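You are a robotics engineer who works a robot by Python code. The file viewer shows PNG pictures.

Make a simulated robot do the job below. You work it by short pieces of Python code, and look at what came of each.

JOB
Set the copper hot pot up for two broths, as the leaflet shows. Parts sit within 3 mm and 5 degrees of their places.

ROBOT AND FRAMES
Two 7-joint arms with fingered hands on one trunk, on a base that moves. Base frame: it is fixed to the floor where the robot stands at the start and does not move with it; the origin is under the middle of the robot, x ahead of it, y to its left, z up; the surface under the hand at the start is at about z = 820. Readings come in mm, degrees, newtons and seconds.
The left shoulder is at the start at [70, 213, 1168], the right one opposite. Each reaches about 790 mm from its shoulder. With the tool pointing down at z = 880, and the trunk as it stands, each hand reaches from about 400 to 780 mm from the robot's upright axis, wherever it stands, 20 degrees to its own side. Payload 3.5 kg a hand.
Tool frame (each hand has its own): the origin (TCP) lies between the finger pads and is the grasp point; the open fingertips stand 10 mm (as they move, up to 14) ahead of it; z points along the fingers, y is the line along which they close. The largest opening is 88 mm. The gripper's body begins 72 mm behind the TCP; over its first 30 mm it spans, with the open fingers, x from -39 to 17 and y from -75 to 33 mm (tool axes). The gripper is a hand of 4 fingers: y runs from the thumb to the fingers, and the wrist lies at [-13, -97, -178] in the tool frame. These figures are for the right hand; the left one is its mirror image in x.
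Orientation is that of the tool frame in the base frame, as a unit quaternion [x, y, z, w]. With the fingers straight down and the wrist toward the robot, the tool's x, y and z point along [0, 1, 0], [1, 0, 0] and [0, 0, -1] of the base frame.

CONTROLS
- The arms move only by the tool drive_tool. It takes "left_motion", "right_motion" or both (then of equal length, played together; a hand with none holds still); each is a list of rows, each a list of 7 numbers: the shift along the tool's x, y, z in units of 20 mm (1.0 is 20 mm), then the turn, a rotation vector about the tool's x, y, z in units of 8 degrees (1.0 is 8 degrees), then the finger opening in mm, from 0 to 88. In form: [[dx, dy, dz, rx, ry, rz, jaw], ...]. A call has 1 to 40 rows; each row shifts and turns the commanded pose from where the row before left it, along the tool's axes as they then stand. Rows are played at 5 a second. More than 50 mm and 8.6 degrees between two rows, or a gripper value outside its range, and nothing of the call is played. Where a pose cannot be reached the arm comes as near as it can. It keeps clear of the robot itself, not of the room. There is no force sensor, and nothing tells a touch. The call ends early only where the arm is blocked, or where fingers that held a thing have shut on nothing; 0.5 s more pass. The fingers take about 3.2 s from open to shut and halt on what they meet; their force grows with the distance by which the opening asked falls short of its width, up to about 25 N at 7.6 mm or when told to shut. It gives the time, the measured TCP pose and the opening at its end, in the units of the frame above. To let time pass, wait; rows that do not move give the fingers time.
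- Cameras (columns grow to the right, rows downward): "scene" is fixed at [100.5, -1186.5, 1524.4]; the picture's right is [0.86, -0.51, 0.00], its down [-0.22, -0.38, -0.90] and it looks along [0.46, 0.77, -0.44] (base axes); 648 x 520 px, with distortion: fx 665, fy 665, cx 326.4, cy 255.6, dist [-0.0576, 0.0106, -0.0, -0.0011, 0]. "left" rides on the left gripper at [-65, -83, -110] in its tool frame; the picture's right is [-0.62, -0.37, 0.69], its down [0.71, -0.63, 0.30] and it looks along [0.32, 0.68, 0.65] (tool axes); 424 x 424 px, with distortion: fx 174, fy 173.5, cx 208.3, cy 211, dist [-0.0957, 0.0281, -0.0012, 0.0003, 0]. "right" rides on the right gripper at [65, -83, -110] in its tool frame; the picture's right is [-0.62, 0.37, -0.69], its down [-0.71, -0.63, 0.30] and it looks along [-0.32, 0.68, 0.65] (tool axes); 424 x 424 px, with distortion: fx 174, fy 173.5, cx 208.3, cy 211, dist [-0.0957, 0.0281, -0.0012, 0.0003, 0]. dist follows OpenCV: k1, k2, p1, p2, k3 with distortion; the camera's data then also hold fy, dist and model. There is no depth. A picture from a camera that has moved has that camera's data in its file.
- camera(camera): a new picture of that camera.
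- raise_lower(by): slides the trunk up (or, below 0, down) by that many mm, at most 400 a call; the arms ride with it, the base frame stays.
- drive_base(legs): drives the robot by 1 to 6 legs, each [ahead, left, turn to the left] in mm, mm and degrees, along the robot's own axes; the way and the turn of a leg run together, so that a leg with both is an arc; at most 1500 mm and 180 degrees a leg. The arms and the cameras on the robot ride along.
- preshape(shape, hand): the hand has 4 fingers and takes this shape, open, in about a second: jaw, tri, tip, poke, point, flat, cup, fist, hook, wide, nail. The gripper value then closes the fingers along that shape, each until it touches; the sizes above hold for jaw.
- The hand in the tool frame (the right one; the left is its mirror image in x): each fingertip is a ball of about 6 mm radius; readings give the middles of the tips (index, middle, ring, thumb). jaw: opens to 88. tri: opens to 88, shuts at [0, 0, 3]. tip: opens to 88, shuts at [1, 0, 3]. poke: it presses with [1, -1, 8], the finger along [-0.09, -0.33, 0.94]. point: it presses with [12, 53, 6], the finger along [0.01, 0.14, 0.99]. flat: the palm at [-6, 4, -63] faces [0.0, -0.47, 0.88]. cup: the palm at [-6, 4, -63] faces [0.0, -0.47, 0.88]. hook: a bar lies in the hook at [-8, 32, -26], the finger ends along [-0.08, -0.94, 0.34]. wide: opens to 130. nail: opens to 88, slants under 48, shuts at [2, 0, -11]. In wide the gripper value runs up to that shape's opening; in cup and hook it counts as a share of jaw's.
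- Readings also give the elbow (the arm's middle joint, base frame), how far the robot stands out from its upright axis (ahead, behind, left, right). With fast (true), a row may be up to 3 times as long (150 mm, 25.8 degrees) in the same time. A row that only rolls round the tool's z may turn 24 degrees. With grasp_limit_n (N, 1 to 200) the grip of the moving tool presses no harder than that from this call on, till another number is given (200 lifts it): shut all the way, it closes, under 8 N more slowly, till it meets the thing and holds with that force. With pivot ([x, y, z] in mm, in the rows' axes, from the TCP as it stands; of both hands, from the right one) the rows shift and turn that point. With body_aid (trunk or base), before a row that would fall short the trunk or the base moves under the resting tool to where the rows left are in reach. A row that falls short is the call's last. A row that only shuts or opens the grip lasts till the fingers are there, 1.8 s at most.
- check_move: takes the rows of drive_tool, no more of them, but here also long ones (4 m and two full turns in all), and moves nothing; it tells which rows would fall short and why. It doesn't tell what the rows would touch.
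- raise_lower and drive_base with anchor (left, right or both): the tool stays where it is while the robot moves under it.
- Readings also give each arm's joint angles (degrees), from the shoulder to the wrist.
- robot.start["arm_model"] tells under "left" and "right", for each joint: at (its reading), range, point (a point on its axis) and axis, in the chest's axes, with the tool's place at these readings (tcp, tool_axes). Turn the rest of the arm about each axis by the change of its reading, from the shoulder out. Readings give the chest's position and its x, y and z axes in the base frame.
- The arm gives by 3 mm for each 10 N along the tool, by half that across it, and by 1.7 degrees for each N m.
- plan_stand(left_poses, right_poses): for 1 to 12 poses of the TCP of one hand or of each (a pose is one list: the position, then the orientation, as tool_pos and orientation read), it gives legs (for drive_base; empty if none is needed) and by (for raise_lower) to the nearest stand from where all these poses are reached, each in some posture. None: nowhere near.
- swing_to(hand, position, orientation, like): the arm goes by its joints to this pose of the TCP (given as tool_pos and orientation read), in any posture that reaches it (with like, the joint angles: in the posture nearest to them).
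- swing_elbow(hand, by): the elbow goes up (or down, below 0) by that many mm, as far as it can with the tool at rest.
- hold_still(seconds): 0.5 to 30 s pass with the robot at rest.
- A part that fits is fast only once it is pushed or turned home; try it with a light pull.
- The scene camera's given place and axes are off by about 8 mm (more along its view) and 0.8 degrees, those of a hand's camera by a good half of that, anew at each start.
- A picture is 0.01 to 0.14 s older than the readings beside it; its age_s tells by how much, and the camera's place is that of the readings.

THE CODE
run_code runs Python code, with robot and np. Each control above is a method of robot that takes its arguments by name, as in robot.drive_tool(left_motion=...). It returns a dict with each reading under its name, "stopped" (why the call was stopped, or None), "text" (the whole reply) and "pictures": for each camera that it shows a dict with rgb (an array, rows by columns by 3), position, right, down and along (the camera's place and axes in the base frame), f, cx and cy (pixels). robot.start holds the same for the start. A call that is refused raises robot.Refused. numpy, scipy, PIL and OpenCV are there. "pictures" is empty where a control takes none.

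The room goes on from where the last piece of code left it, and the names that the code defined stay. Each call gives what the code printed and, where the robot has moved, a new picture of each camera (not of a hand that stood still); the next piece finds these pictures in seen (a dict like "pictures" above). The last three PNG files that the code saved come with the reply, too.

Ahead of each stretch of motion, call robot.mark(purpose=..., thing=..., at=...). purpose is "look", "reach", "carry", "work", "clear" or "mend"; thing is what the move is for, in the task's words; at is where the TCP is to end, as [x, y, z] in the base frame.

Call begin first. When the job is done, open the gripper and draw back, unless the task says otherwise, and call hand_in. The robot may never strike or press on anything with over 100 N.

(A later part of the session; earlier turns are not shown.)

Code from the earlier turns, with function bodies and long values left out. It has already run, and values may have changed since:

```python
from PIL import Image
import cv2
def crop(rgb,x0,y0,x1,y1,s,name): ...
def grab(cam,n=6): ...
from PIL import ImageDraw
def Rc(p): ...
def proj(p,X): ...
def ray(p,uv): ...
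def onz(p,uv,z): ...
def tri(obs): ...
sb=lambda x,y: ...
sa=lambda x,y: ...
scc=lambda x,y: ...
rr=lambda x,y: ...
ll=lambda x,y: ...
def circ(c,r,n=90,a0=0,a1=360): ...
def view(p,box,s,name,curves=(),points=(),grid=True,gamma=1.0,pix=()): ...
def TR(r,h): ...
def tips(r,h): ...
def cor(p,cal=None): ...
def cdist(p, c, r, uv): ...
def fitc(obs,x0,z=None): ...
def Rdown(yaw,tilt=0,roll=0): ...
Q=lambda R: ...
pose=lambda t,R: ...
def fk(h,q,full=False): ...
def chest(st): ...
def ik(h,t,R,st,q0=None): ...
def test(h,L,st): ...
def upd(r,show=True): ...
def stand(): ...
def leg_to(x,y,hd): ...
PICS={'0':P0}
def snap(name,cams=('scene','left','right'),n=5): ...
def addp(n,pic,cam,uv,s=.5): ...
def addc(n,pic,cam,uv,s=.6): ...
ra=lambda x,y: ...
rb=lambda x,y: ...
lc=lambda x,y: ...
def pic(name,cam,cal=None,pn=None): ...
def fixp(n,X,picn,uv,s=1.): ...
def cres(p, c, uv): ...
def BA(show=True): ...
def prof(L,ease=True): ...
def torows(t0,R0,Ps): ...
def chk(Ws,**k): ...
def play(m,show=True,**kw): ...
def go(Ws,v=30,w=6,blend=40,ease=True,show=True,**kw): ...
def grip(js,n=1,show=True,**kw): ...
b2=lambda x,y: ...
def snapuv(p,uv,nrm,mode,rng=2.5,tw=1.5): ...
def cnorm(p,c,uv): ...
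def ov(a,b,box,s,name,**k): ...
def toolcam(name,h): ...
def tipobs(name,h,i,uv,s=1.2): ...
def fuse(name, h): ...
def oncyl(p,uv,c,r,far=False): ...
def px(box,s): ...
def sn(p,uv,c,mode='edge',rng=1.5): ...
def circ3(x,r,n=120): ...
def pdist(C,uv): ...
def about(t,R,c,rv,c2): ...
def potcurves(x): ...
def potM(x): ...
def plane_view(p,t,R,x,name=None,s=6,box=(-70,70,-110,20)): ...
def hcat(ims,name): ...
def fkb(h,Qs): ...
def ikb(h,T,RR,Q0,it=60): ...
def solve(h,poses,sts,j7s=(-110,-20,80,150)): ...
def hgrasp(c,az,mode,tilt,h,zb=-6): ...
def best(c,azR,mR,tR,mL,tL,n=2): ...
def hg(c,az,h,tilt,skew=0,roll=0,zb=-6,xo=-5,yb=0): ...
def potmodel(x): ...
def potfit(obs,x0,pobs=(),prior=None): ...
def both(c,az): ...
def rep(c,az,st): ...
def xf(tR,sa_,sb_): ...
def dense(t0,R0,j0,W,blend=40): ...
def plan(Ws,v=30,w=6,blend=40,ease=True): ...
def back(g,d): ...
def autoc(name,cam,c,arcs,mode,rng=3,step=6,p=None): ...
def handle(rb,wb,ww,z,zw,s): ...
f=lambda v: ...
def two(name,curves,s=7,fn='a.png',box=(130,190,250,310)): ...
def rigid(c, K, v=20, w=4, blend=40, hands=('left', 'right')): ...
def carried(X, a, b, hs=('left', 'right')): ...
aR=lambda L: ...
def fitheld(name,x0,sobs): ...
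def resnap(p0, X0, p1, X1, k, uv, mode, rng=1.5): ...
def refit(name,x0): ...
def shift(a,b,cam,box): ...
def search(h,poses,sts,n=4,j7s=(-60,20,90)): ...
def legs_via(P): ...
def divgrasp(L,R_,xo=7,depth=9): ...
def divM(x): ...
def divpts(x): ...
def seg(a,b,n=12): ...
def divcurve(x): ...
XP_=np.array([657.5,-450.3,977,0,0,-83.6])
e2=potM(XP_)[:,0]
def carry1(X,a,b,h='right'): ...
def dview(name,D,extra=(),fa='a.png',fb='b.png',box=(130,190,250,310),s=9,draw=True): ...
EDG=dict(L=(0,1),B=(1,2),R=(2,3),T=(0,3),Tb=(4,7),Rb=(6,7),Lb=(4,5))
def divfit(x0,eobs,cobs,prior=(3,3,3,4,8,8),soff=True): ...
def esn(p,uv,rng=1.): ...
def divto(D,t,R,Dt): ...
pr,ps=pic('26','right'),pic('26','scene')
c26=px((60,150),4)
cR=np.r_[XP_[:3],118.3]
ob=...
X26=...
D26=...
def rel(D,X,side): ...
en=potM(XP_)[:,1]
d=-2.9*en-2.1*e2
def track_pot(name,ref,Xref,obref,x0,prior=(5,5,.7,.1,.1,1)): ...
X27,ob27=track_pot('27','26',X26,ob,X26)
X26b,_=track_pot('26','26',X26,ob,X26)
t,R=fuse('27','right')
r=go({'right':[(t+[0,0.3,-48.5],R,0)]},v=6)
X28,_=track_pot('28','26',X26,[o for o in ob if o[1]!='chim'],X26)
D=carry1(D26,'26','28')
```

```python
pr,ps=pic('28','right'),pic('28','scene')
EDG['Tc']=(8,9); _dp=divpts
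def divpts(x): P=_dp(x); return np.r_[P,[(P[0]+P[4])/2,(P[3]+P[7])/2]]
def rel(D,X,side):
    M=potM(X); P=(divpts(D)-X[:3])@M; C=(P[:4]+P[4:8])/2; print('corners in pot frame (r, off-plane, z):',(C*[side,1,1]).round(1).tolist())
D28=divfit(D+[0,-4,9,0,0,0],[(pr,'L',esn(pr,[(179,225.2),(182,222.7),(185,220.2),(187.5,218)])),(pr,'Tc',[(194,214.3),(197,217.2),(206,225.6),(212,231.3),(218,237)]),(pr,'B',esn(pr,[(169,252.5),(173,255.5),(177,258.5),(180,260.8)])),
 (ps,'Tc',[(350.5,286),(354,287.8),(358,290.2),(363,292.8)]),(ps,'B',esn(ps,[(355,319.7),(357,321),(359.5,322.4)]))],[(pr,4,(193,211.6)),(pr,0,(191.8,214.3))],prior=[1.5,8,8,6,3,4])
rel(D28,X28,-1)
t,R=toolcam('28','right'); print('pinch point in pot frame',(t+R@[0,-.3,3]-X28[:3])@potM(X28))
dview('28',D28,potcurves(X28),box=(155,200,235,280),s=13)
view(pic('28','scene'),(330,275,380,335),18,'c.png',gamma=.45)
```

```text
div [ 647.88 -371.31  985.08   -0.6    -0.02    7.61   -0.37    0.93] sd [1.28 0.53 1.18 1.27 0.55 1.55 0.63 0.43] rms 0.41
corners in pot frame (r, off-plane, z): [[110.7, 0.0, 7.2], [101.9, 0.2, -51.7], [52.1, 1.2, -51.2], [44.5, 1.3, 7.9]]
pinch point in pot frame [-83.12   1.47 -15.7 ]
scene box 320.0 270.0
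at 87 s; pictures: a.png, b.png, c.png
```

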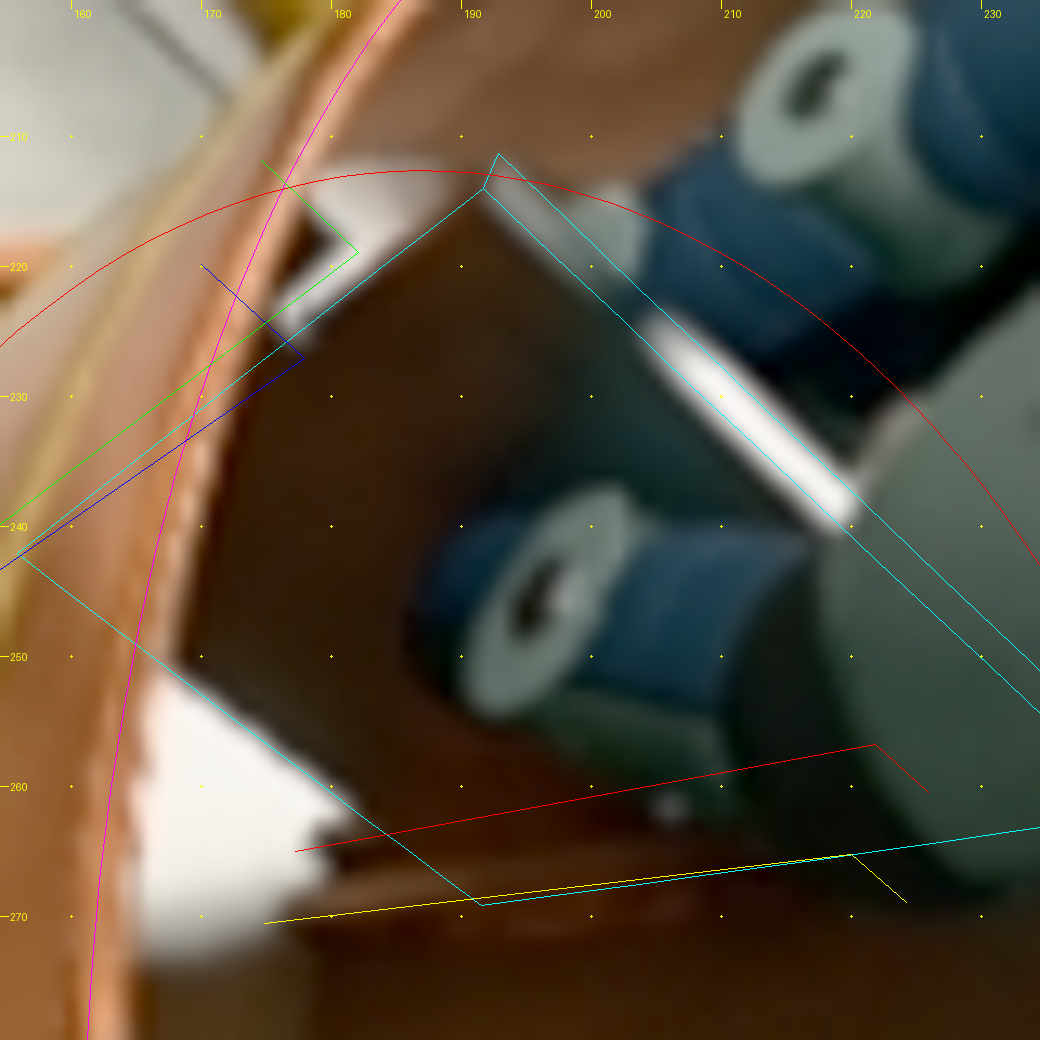

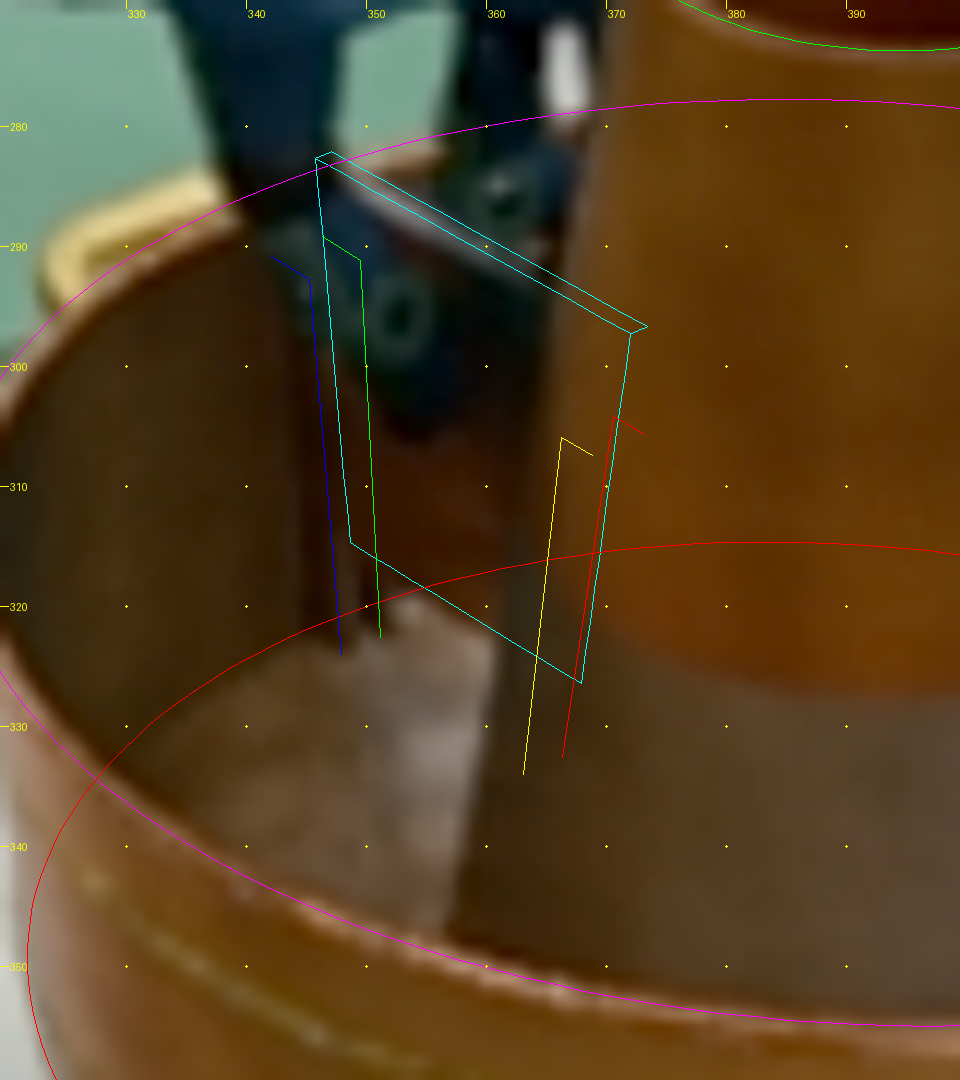

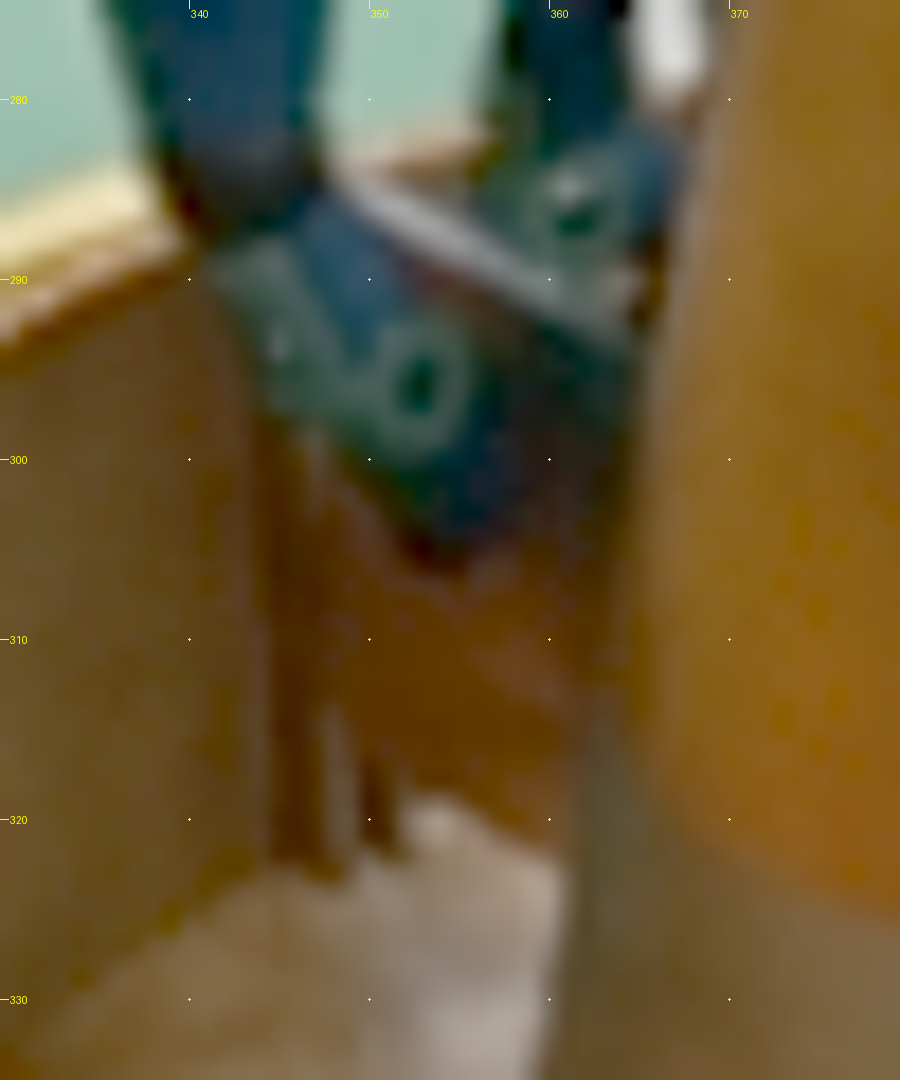

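```python
t,R=fuse('28','right')
robot.mark(purpose='mend',thing='first divider',at=[649.,-365.,946.])
r=go({'right':[(t+1.0*en+[0,0,10],R,0)]},v=4); print(r['right_fingertips'])
P29=snap('29',('scene','right'))
X29,_=track_pot('29','26',X26,[o for o in ob if o[1]!='chim'],X26)
D=carry1(D28,'28','29'); rel(D,X29,-1)
dview('29',D,potcurves(X29),box=(155,200,235,280),s=13)
hcat([view(pic('29','right'),(160,205,200,245),20,None,gamma=.5),view(pic('29','scene'),(335,280,375,330),16,None,gamma=.45)],'c.png')
```

```text
t 88.3 stopped None base [138.4, 53.6, 32.7] chest [139.3, 53.2, 1167.8]
left [ 463.4  451.3 1100.1] yaw 50.2 z-axis [0.004, 0.001, -1.0] w 39.4 q [157.4, 15.7, 38.7, 117.5, 51.3, -10.4, 14.5] el [159.0, 395.0, 1424.8]
right [ 647.5 -368.7  969.7] yaw 2.3 z-axis [0.106, -0.005, -0.994] w 0.0 q [151.8, 42.7, -96.6, 109.6, -66.7, 6.3, -42.3] el [508.4, -224.9, 1342.9]
[[7.8, 4.2, 4.3], [-8.1, 5.1, 3.1], [-20.9, -2.9, -54.4], [0.2, -6.5, 1.8]]
pot [ 655.4  -449.74  978.83   -0.02    0.01  -83.48] rms 1.33
pot [ 655.42 -450.01  978.68   -0.03    0.    -83.44] rms 0.78
corners in pot frame (r, off-plane, z): [[110.1, 0.3, 12.6], [101.4, 0.2, -46.4], [51.6, 1.1, -46.0], [43.9, 1.5, 13.1]]
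scene box 320.0 270.0
at 88 s; pictures: scene, right, a.png, b.png, c.png
```

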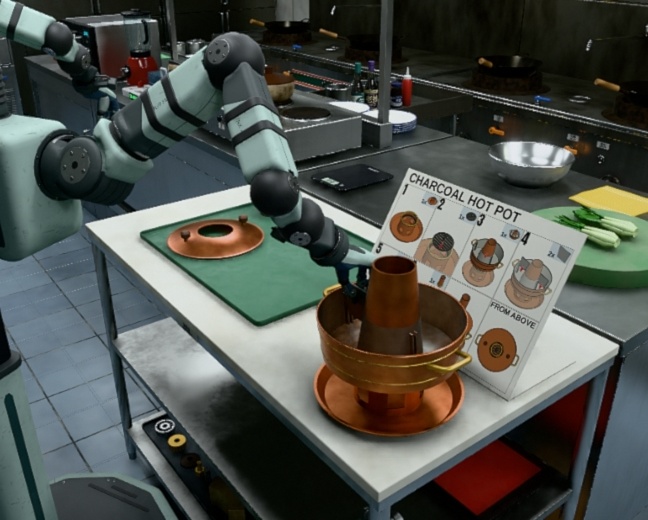

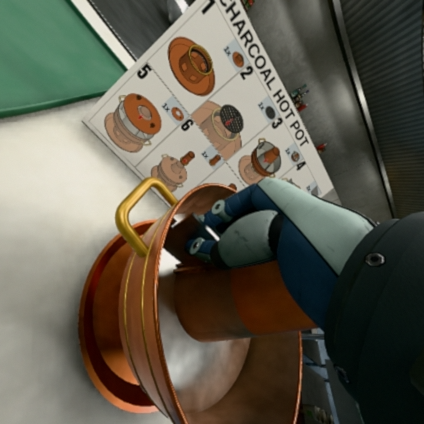

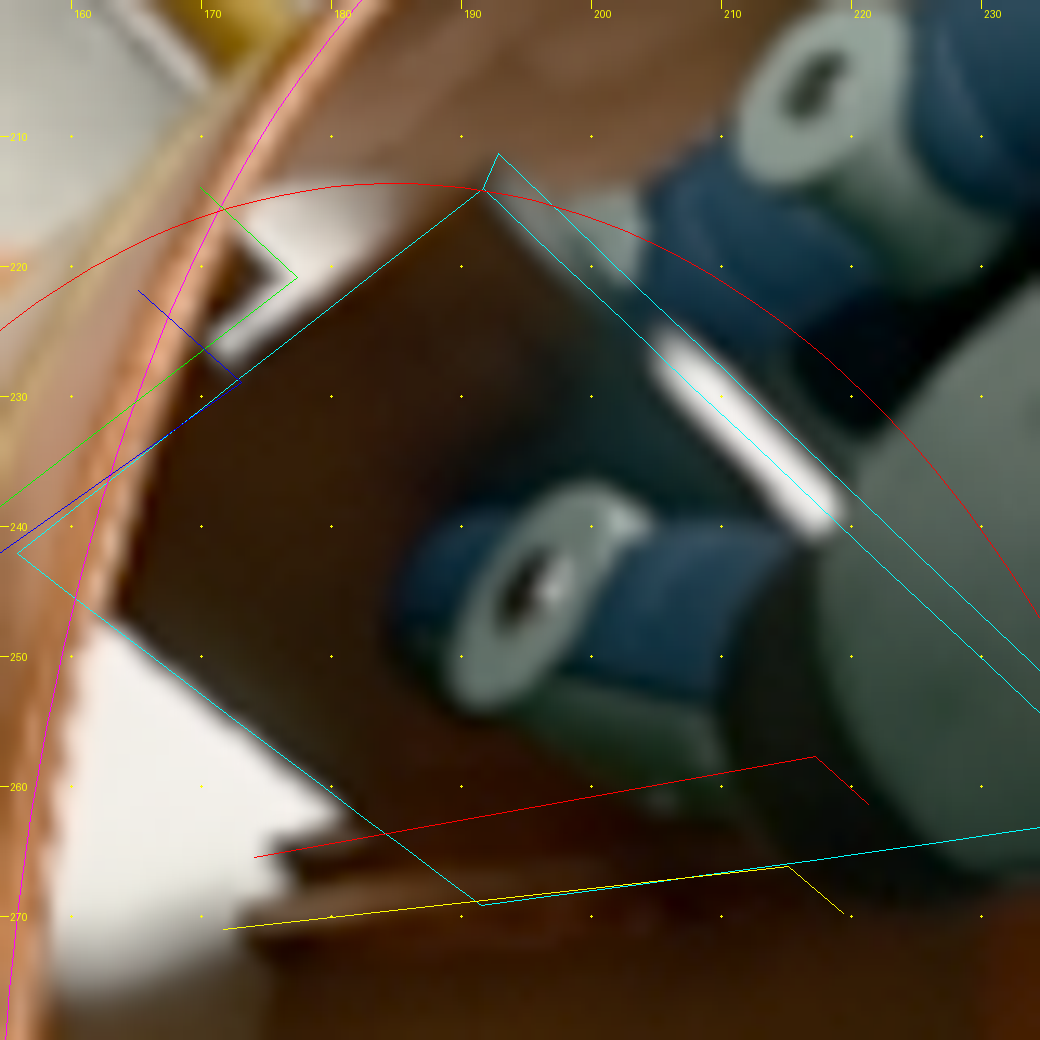

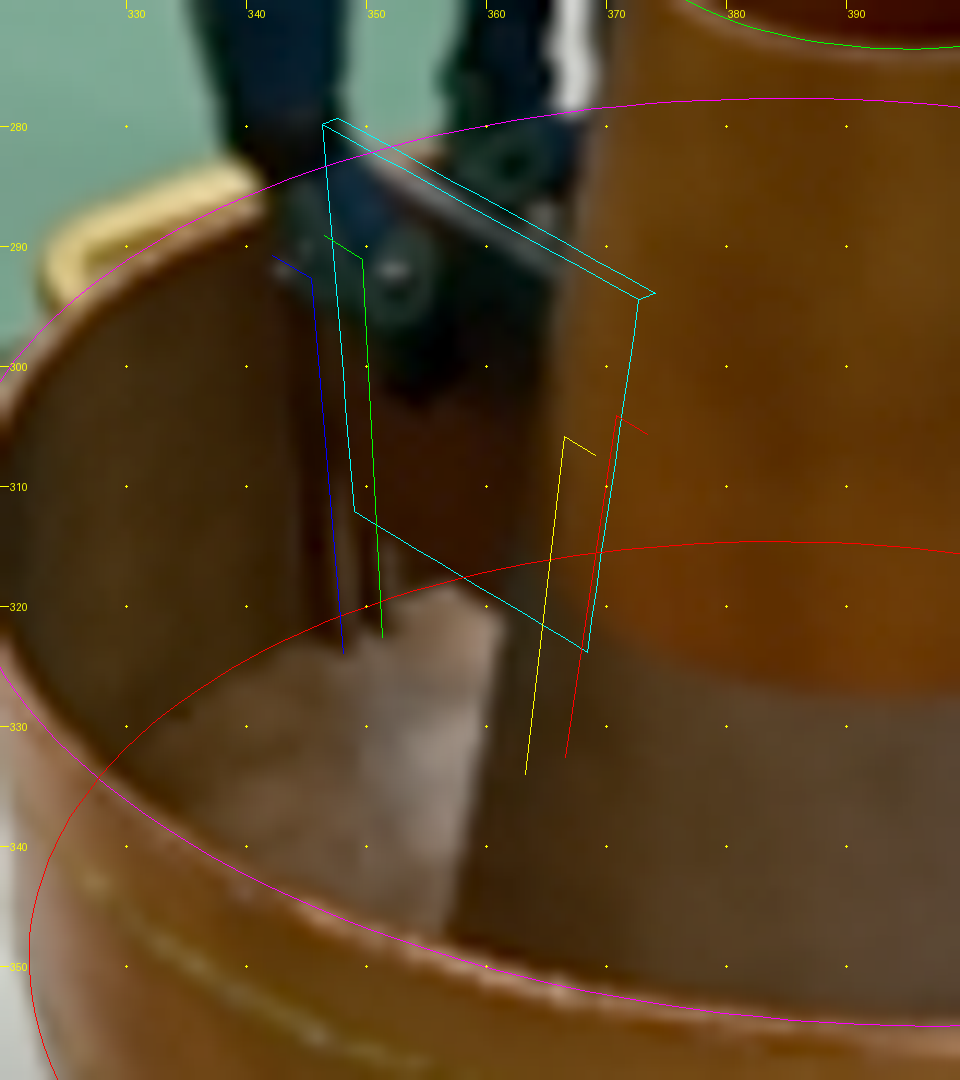

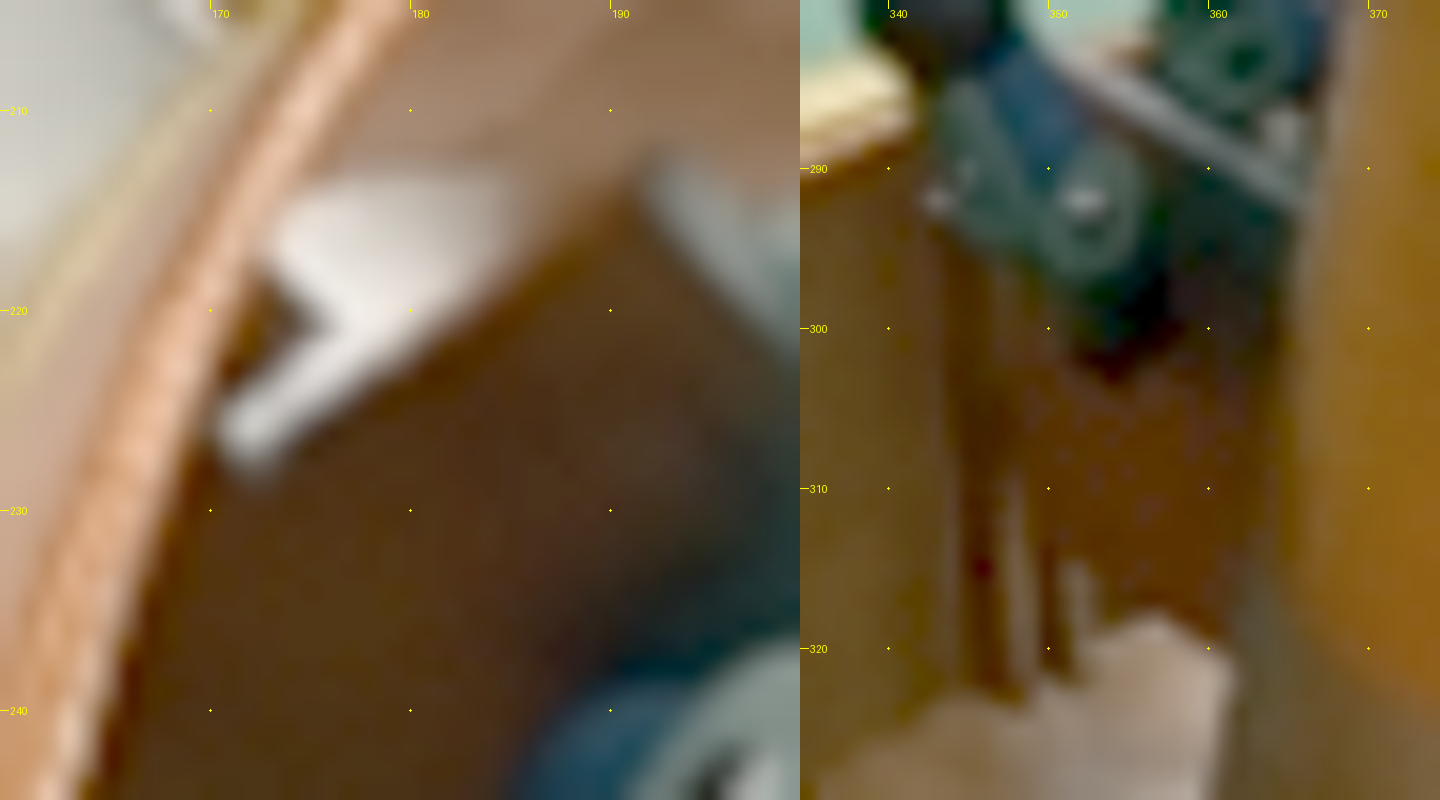

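```python
def grabf(cam,n=20): return np.mean([robot.camera(camera=cam)['pictures'][cam]['rgb'].astype(float) for i in range(n)],0)
def enh(img,box,s,lo=10,hi=110):
    x0,y0,x1,y1=box; a=np.clip((img[y0:y1,x0:x1].astype(np.float32)-lo)/(hi-lo),0,1)*255
    im=Image.fromarray(np.clip(cv2.resize(a,None,fx=s,fy=s,interpolation=cv2.INTER_CUBIC),0,255).astype(np.uint8)); d=ImageDraw.Draw(im)
    for u in range((x0//5+1)*5,x1,5):
        d.text(((u+.5-x0)*s,0),str(u),fill='yellow')
        for v in range((y0//5+1)*5,y1,5): X,Y=(u+.5-x0)*s,(v+.5-y0)*s; d.ellipse([X-1,Y-1,X+1,Y+1],fill='yellow')
    for v in range((y0//5+1)*5,y1,5): d.text((0,(v+.5-y0)*s-5),str(v),fill='yellow')
    return im
f29=grabf('scene')
hcat([enh(i,(338,280,368,330),14) for i in (PICS['26']['scene']['rgb'],PICS['27']['scene']['rgb'],PICS['28']['scene']['rgb'],f29)],'a.png')
for n,i in (('22',PICS['22']['scene']['rgb']),('27',PICS['27']['scene']['rgb']),('28',PICS['28']['scene']['rgb']),('29',f29)):
    print(n); g=i.astype(float).mean(2)
    for v in range(296,322,3): print(v,g[v-1:v+2,341:356].mean(0).round(0).astype(int))
```

```text
22
296 [31 31 23 12 13 24 37 17 16 47 50 40 41 42 44]
299 [28 28 24 14 12 23 44 22 12 41 43 34 36 39 42]
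302 [26 25 24 13 10 20 42 28 12 31 41 38 39 41 41]
305 [27 25 24 14  8 16 38 38 14 21 46 41 39 41 42]
308 [28 28 26 17  8 12 38 55 20 16 54 47 38 40 42]
311 [27 24 23 19  8  9 35 61 24 16 51 49 38 38 40]
314 [25 22 22 20  7  7 27 54 29 14 41 46 34 34 36]
317 [24 22 23 21 10  7 16 37 29 10 22 40 31 29 31]
320 [23 22 21 19 12  8 10 25 25  8 11 36 48 58 61]
27
296 [18 18 14  8  8 11 14 14 17 17 15 16 16 16 16]
299 [18 18 16  9  8 12 22 14 12 19 16 14 14 15 15]
302 [18 17 18  9  7 13 29 19  9 23 30 27 27 24 19]
305 [18 18 18 10  6 12 32 32 12 17 38 34 36 39 41]
308 [20 20 20 14  6 10 34 51 18 15 49 45 38 41 42]
311 [21 20 20 17  7  8 33 58 23 15 49 47 38 39 41]
314 [20 19 19 18  7  6 26 52 28 13 40 45 36 36 39]
317 [21 19 20 20  9  6 15 37 29 10 22 40 32 30 32]
320 [21 20 19 18 10  7 10 24 25  8 12 35 47 56 60]
28
296 [11 11  9  6 10 11 14 17 18 20 20  9  4 11 13]
299 [12 12 10  6  6  9 15  9  6  7 11 12 12 11  6]
302 [11 10 10  7  6  7 11 10  9  6  3  2  2  2  2]
305 [11 11 11  7  5  6  6  8  9 11  8  4  2  2  2]
308 [13 13 13  9  6  6  6  8 10 10 11 11 11 11 11]
311 [13 13 12 12  7  7  8  9 11 11 11 11 12 12 13]
314 [13 12 13 13  6  6  9 13 11 11 11 11 12 12 12]
317 [12 12 12 13  8  6  9 17 15  8 10 13 12 12 13]
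320 [13 13 13 13  7  6  8 17 19  6  8 27 50 61 47]
29
296 [12 12 10  6  6  8 10  8  6 10 14 12 10  9  5]
299 [12 12 11  8  7  8 11 10  9  8  6  3  1  1  0]
302 [12 11 11  7  6  7 10 10 10 10  8  4  2  1  1]
305 [13 12 12  7  5  6  6  8  9 10 10 10 10  9  9]
308 [14 14 14 10  6  5  6  9  9 10 11 11 11 11 11]
311 [15 14 14 14  6  6 10 17 11 10 10 11 11 11 11]
314 [15 13 14 16  6  5 12 25 14  8 12 14 11 10 11]
317 [14 13 14 15  8  6 11 27 21  7 15 29 17 11 12]
320 [15 14 14 14  9  7  9 21 21  7  9 29 40 51 58]
at 88 s; pictures: a.png
```

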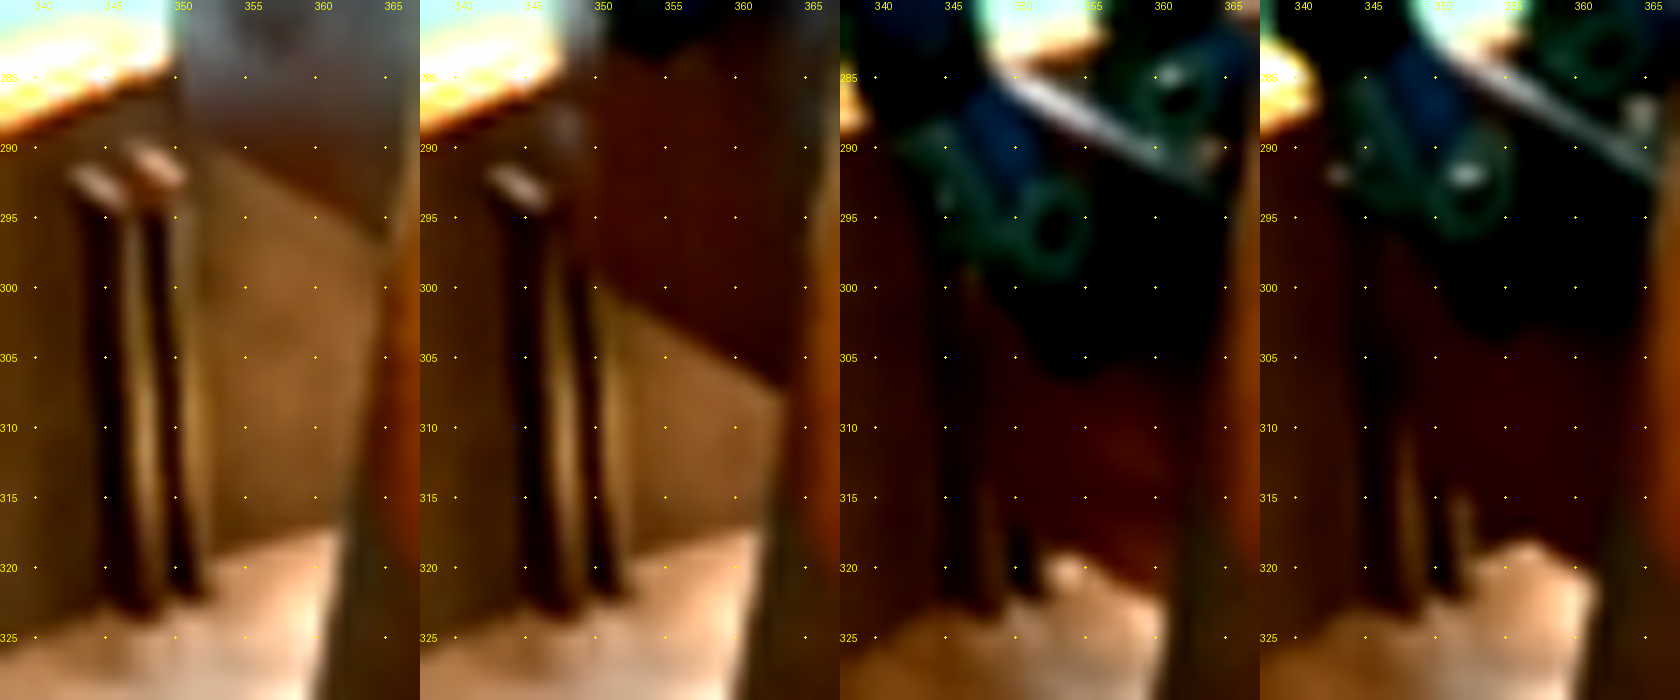

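```python
def offp(p,du,dv): q=dict(p); q['cx']=p['cx']+du; q['cy']=p['cy']+dv; return q
pr,ps=offp(pic('29','right'),-.3,-.5),offp(pic('29','scene'),.65,1.05)
def rsn(p,uv,s=1.,rng=1.2):
    uv=np.array(uv,float); t=uv[-1]-uv[0]; t/=np.linalg.norm(t); return snapuv(p,uv,np.tile([t[1],-t[0]],(len(uv),1)),s,rng)[0]
D29=divfit(D,[(pr,'L',esn(pr,[(175,226.3),(178,224),(181,221.7),(185,218.7),(188,216.4)])),(pr,'Tc',rsn(pr,[(207,228.2),(210,231.3),(213,234.5),(216,237.7)],1.3)),(pr,'B',esn(pr,[(165,249),(169,252.2),(173,255.3),(177,258.6),(179.5,260.7)])),
 (ps,'Tc',rsn(ps,[(354,285.7),(357,287.5),(360,289.2),(363,291),(365,292)],.8)),(ps,'B',esn(ps,[(357.5,318.3),(359,319.3),(360.5,320.2)]))],[(pr,4,(193,212)),(pr,0,(191.6,214.2))],prior=[3,8,8,6,4,5],soff=False)
rel(D29,X29,-1)
t,R=toolcam('29','right'); print('pinch point in pot frame',(t+R@[0,-.8,3]-X29[:3])@potM(X29))
pr,ps=offp(pic('28','right'),-.5,-.6),offp(pic('28','scene'),.9,1.05)
D28=divfit(D28,[(pr,'L',esn(pr,[(179,225.2),(182,222.7),(185,220.2),(187.5,218)])),(pr,'Tc',rsn(pr,[(206,225.6),(209,228.5),(212,231.3),(217,236)],1.3)),(pr,'B',esn(pr,[(169,252.5),(173,255.5),(177,258.5),(180,260.8)])),
 (ps,'Tc',rsn(ps,[(351,286.3),(354,287.8),(358,290.2),(361,291.8)],.8)),(ps,'B',esn(ps,[(355,319.7),(357,321),(359.5,322.4)]))],[(pr,4,(193,211.6)),(pr,0,(191.8,214.3))],prior=[3,8,8,6,4,5],soff=False)
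rel(D28,X28,-1)
```

```text
div [ 647.98 -373.74  989.38    1.97    0.21    7.13    0.     -0.  ] sd [1.63 0.59 1.46 1.09 0.65 1.45 0.19 0.16] rms 0.50
corners in pot frame (r, off-plane, z): [[109.7, 1.0, 11.9], [103.6, 0.8, -47.4], [53.8, 1.3, -49.1], [43.5, 1.6, 9.6]]
pinch point in pot frame [-82.6    1.13 -10.43]
div [ 649.47 -372.44  983.62   -0.49    0.74    7.75   -0.03    0.05] sd [1.6  0.63 1.43 1.33 0.66 1.7  0.19 0.17] rms 0.27
corners in pot frame (r, off-plane, z): [[109.4, 1.4, 5.8], [100.7, 0.8, -53.1], [50.9, 1.9, -52.7], [43.2, 2.8, 6.3]]
at 88 s; pictures: none, as the robot has not moved
```

```python
t,R=fuse('29','right')
r=go({'right':[(t+0.9*en-3.0*e2+[0,0,1],R,0)]},v=1.5,grasp_limit_n=6); print(r['right_fingertips'])
P30=snap('30',('scene','right'),n=8)
X30,_=track_pot('30','26',X26,[o for o in ob if o[1]!='chim'],X26)
D=carry1(D29,'29','30'); rel(D,X30,-1)
dview('30',D,potcurves(X30),box=(155,200,235,280),s=13)
hcat([view(pic(n,'right'),(160,205,200,245),14,None,gamma=.6) for n in ('28','29','30')],'c.png')
print(shift('22','30','scene',(376,258,414,278)))
```

```text
t 89.6 stopped None base [138.3, 53.6, 32.7] chest [139.3, 53.1, 1167.9]
left [ 463.5  451.1 1100.1] yaw 50.2 z-axis [0.004, 0.001, -1.0] w 39.4 q [157.4, 15.7, 38.7, 117.5, 51.3, -10.4, 14.5] el [159.0, 395.0, 1424.8]
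right [ 647.  -364.8  971.1] yaw 2.3 z-axis [0.106, -0.005, -0.994] w 0.0 q [151.6, 42.3, -96.3, 110.1, -66.5, 6.5, -42.3] el [508.9, -222.4, 1346.7]
[[7.8, 4.2, 4.3], [-7.3, 5.4, 3.2], [-20.9, -2.9, -54.4], [1.4, -7.4, 1.6]]
pot [ 655.81 -449.78  977.85   -0.02    0.01  -83.5 ] rms 1.58
pot [ 655.89 -449.8   977.83   -0.02    0.01  -83.51] rms 0.72
corners in pot frame (r, off-plane, z): [[112.0, 1.0, 13.3], [106.0, 0.9, -45.9], [56.2, 1.4, -47.7], [45.9, 1.6, 10.9]]
scene box 320.0 270.0
(array([0.01, 0.18]), 0.987)
at 90 s; pictures: scene, a.png, b.png, c.png
```

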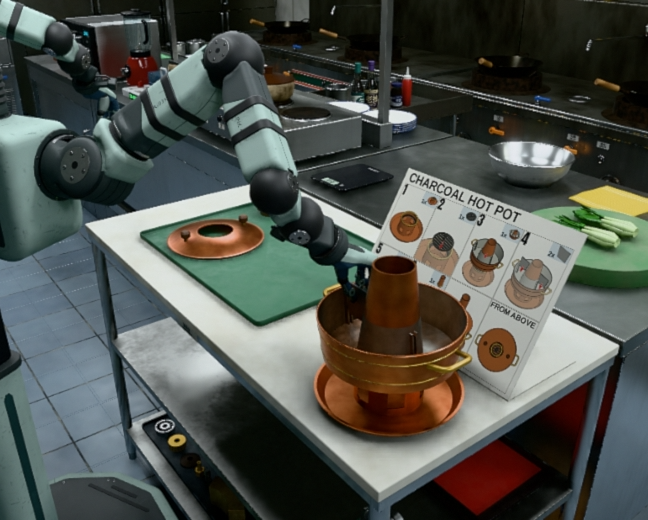

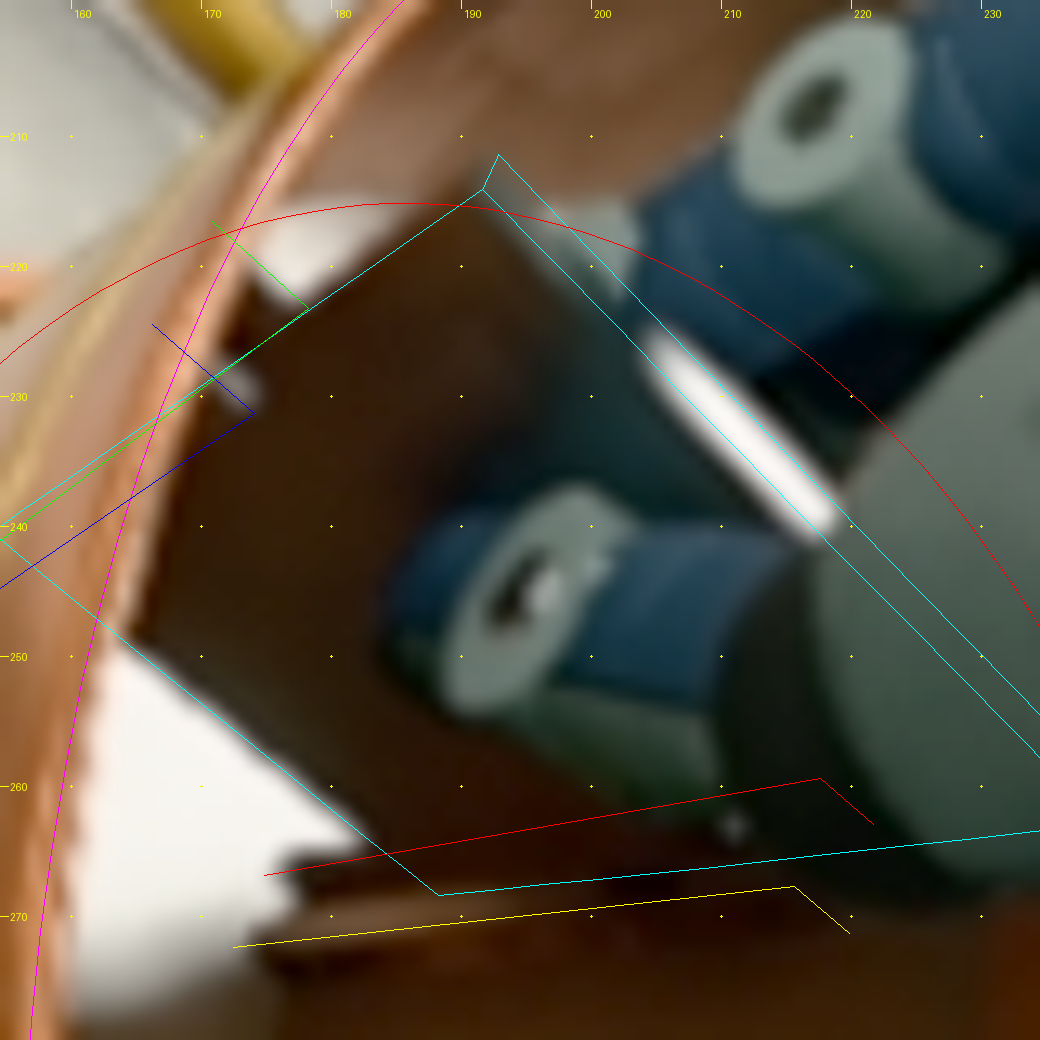

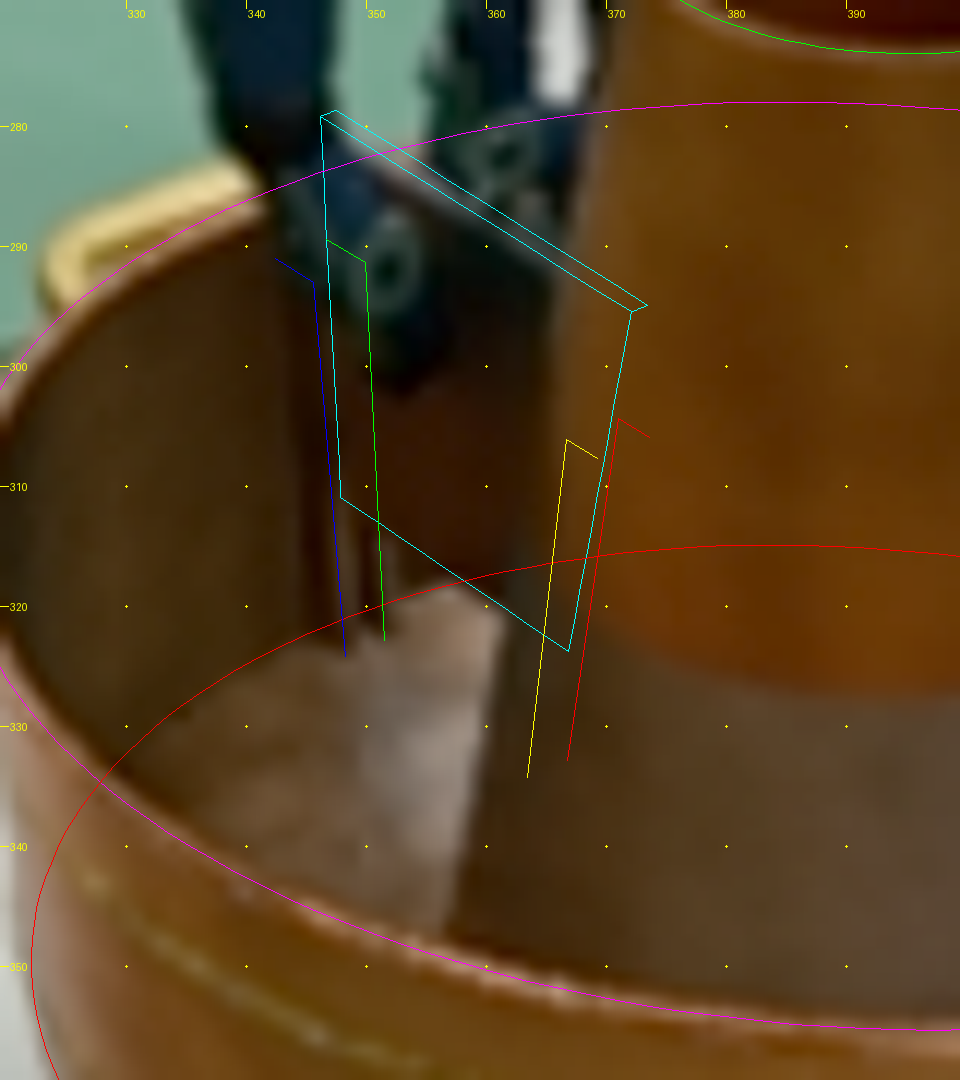

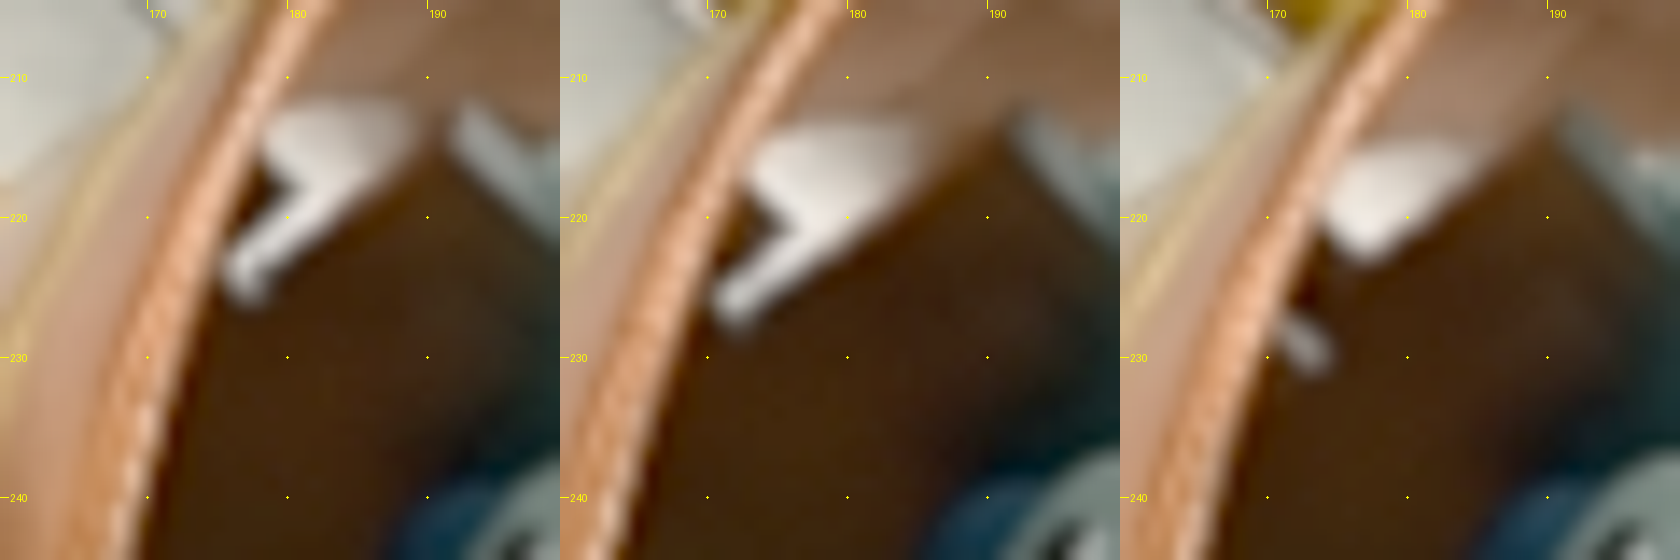

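```python
t,R=fuse('30','right')
robot.mark(purpose='carry',thing='first divider',at=[647.,-365.,948.])
r=go({'right':[(t-0.6*e2+[0,0,-22.5],R,0)]},v=4); print(r['right_fingertips'])
P31=snap('31',('scene','right'),n=8)
X31,_=track_pot('31','26',X26,[o for o in ob if o[1]!='chim'],X26)
D=carry1(D29,'29','31'); rel(D,X31,-1)
dview('31',D,potcurves(X31),box=(155,200,235,280),s=13)
view(pic('31','right'),(155,200,235,280),12,'c.png',gamma=.5)
print(shift('22','31','scene',(376,258,414,278)))
```

```text
t 91.5 stopped None base [138.3, 53.6, 32.7] chest [139.0, 53.3, 1167.9]
left [ 463.2  451.2 1100.2] yaw 50.2 z-axis [0.004, 0.001, -1.0] w 39.4 q [157.4, 15.7, 38.7, 117.5, 51.2, -10.4, 14.5] el [159.0, 395.0, 1424.8]
right [ 648.6 -364.   949.4] yaw 2.3 z-axis [0.107, -0.006, -0.994] w 0.0 q [150.9, 45.3, -93.9, 109.8, -65.3, 8.9, -44.2] el [513.7, -234.0, 1336.5]
[[7.8, 4.2, 4.3], [-7.0, 6.6, 3.6], [-20.9, -2.9, -54.4], [-0.6, -7.1, 3.0]]
pot [ 656.73 -448.18  977.24   -0.04    0.03  -83.51] rms 1.51
pot [ 657.25 -447.84  977.58   -0.05    0.02  -83.51] rms 0.76
corners in pot frame (r, off-plane, z): [[112.7, -0.6, -8.0], [106.7, -0.6, -67.3], [57.0, -0.0, -69.1], [46.6, 0.1, -10.5]]
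scene box 320.0 280.0
(array([0.07, 0.19]), 0.985)
at 91 s; pictures: scene, right, a.png, b.png, c.png
```

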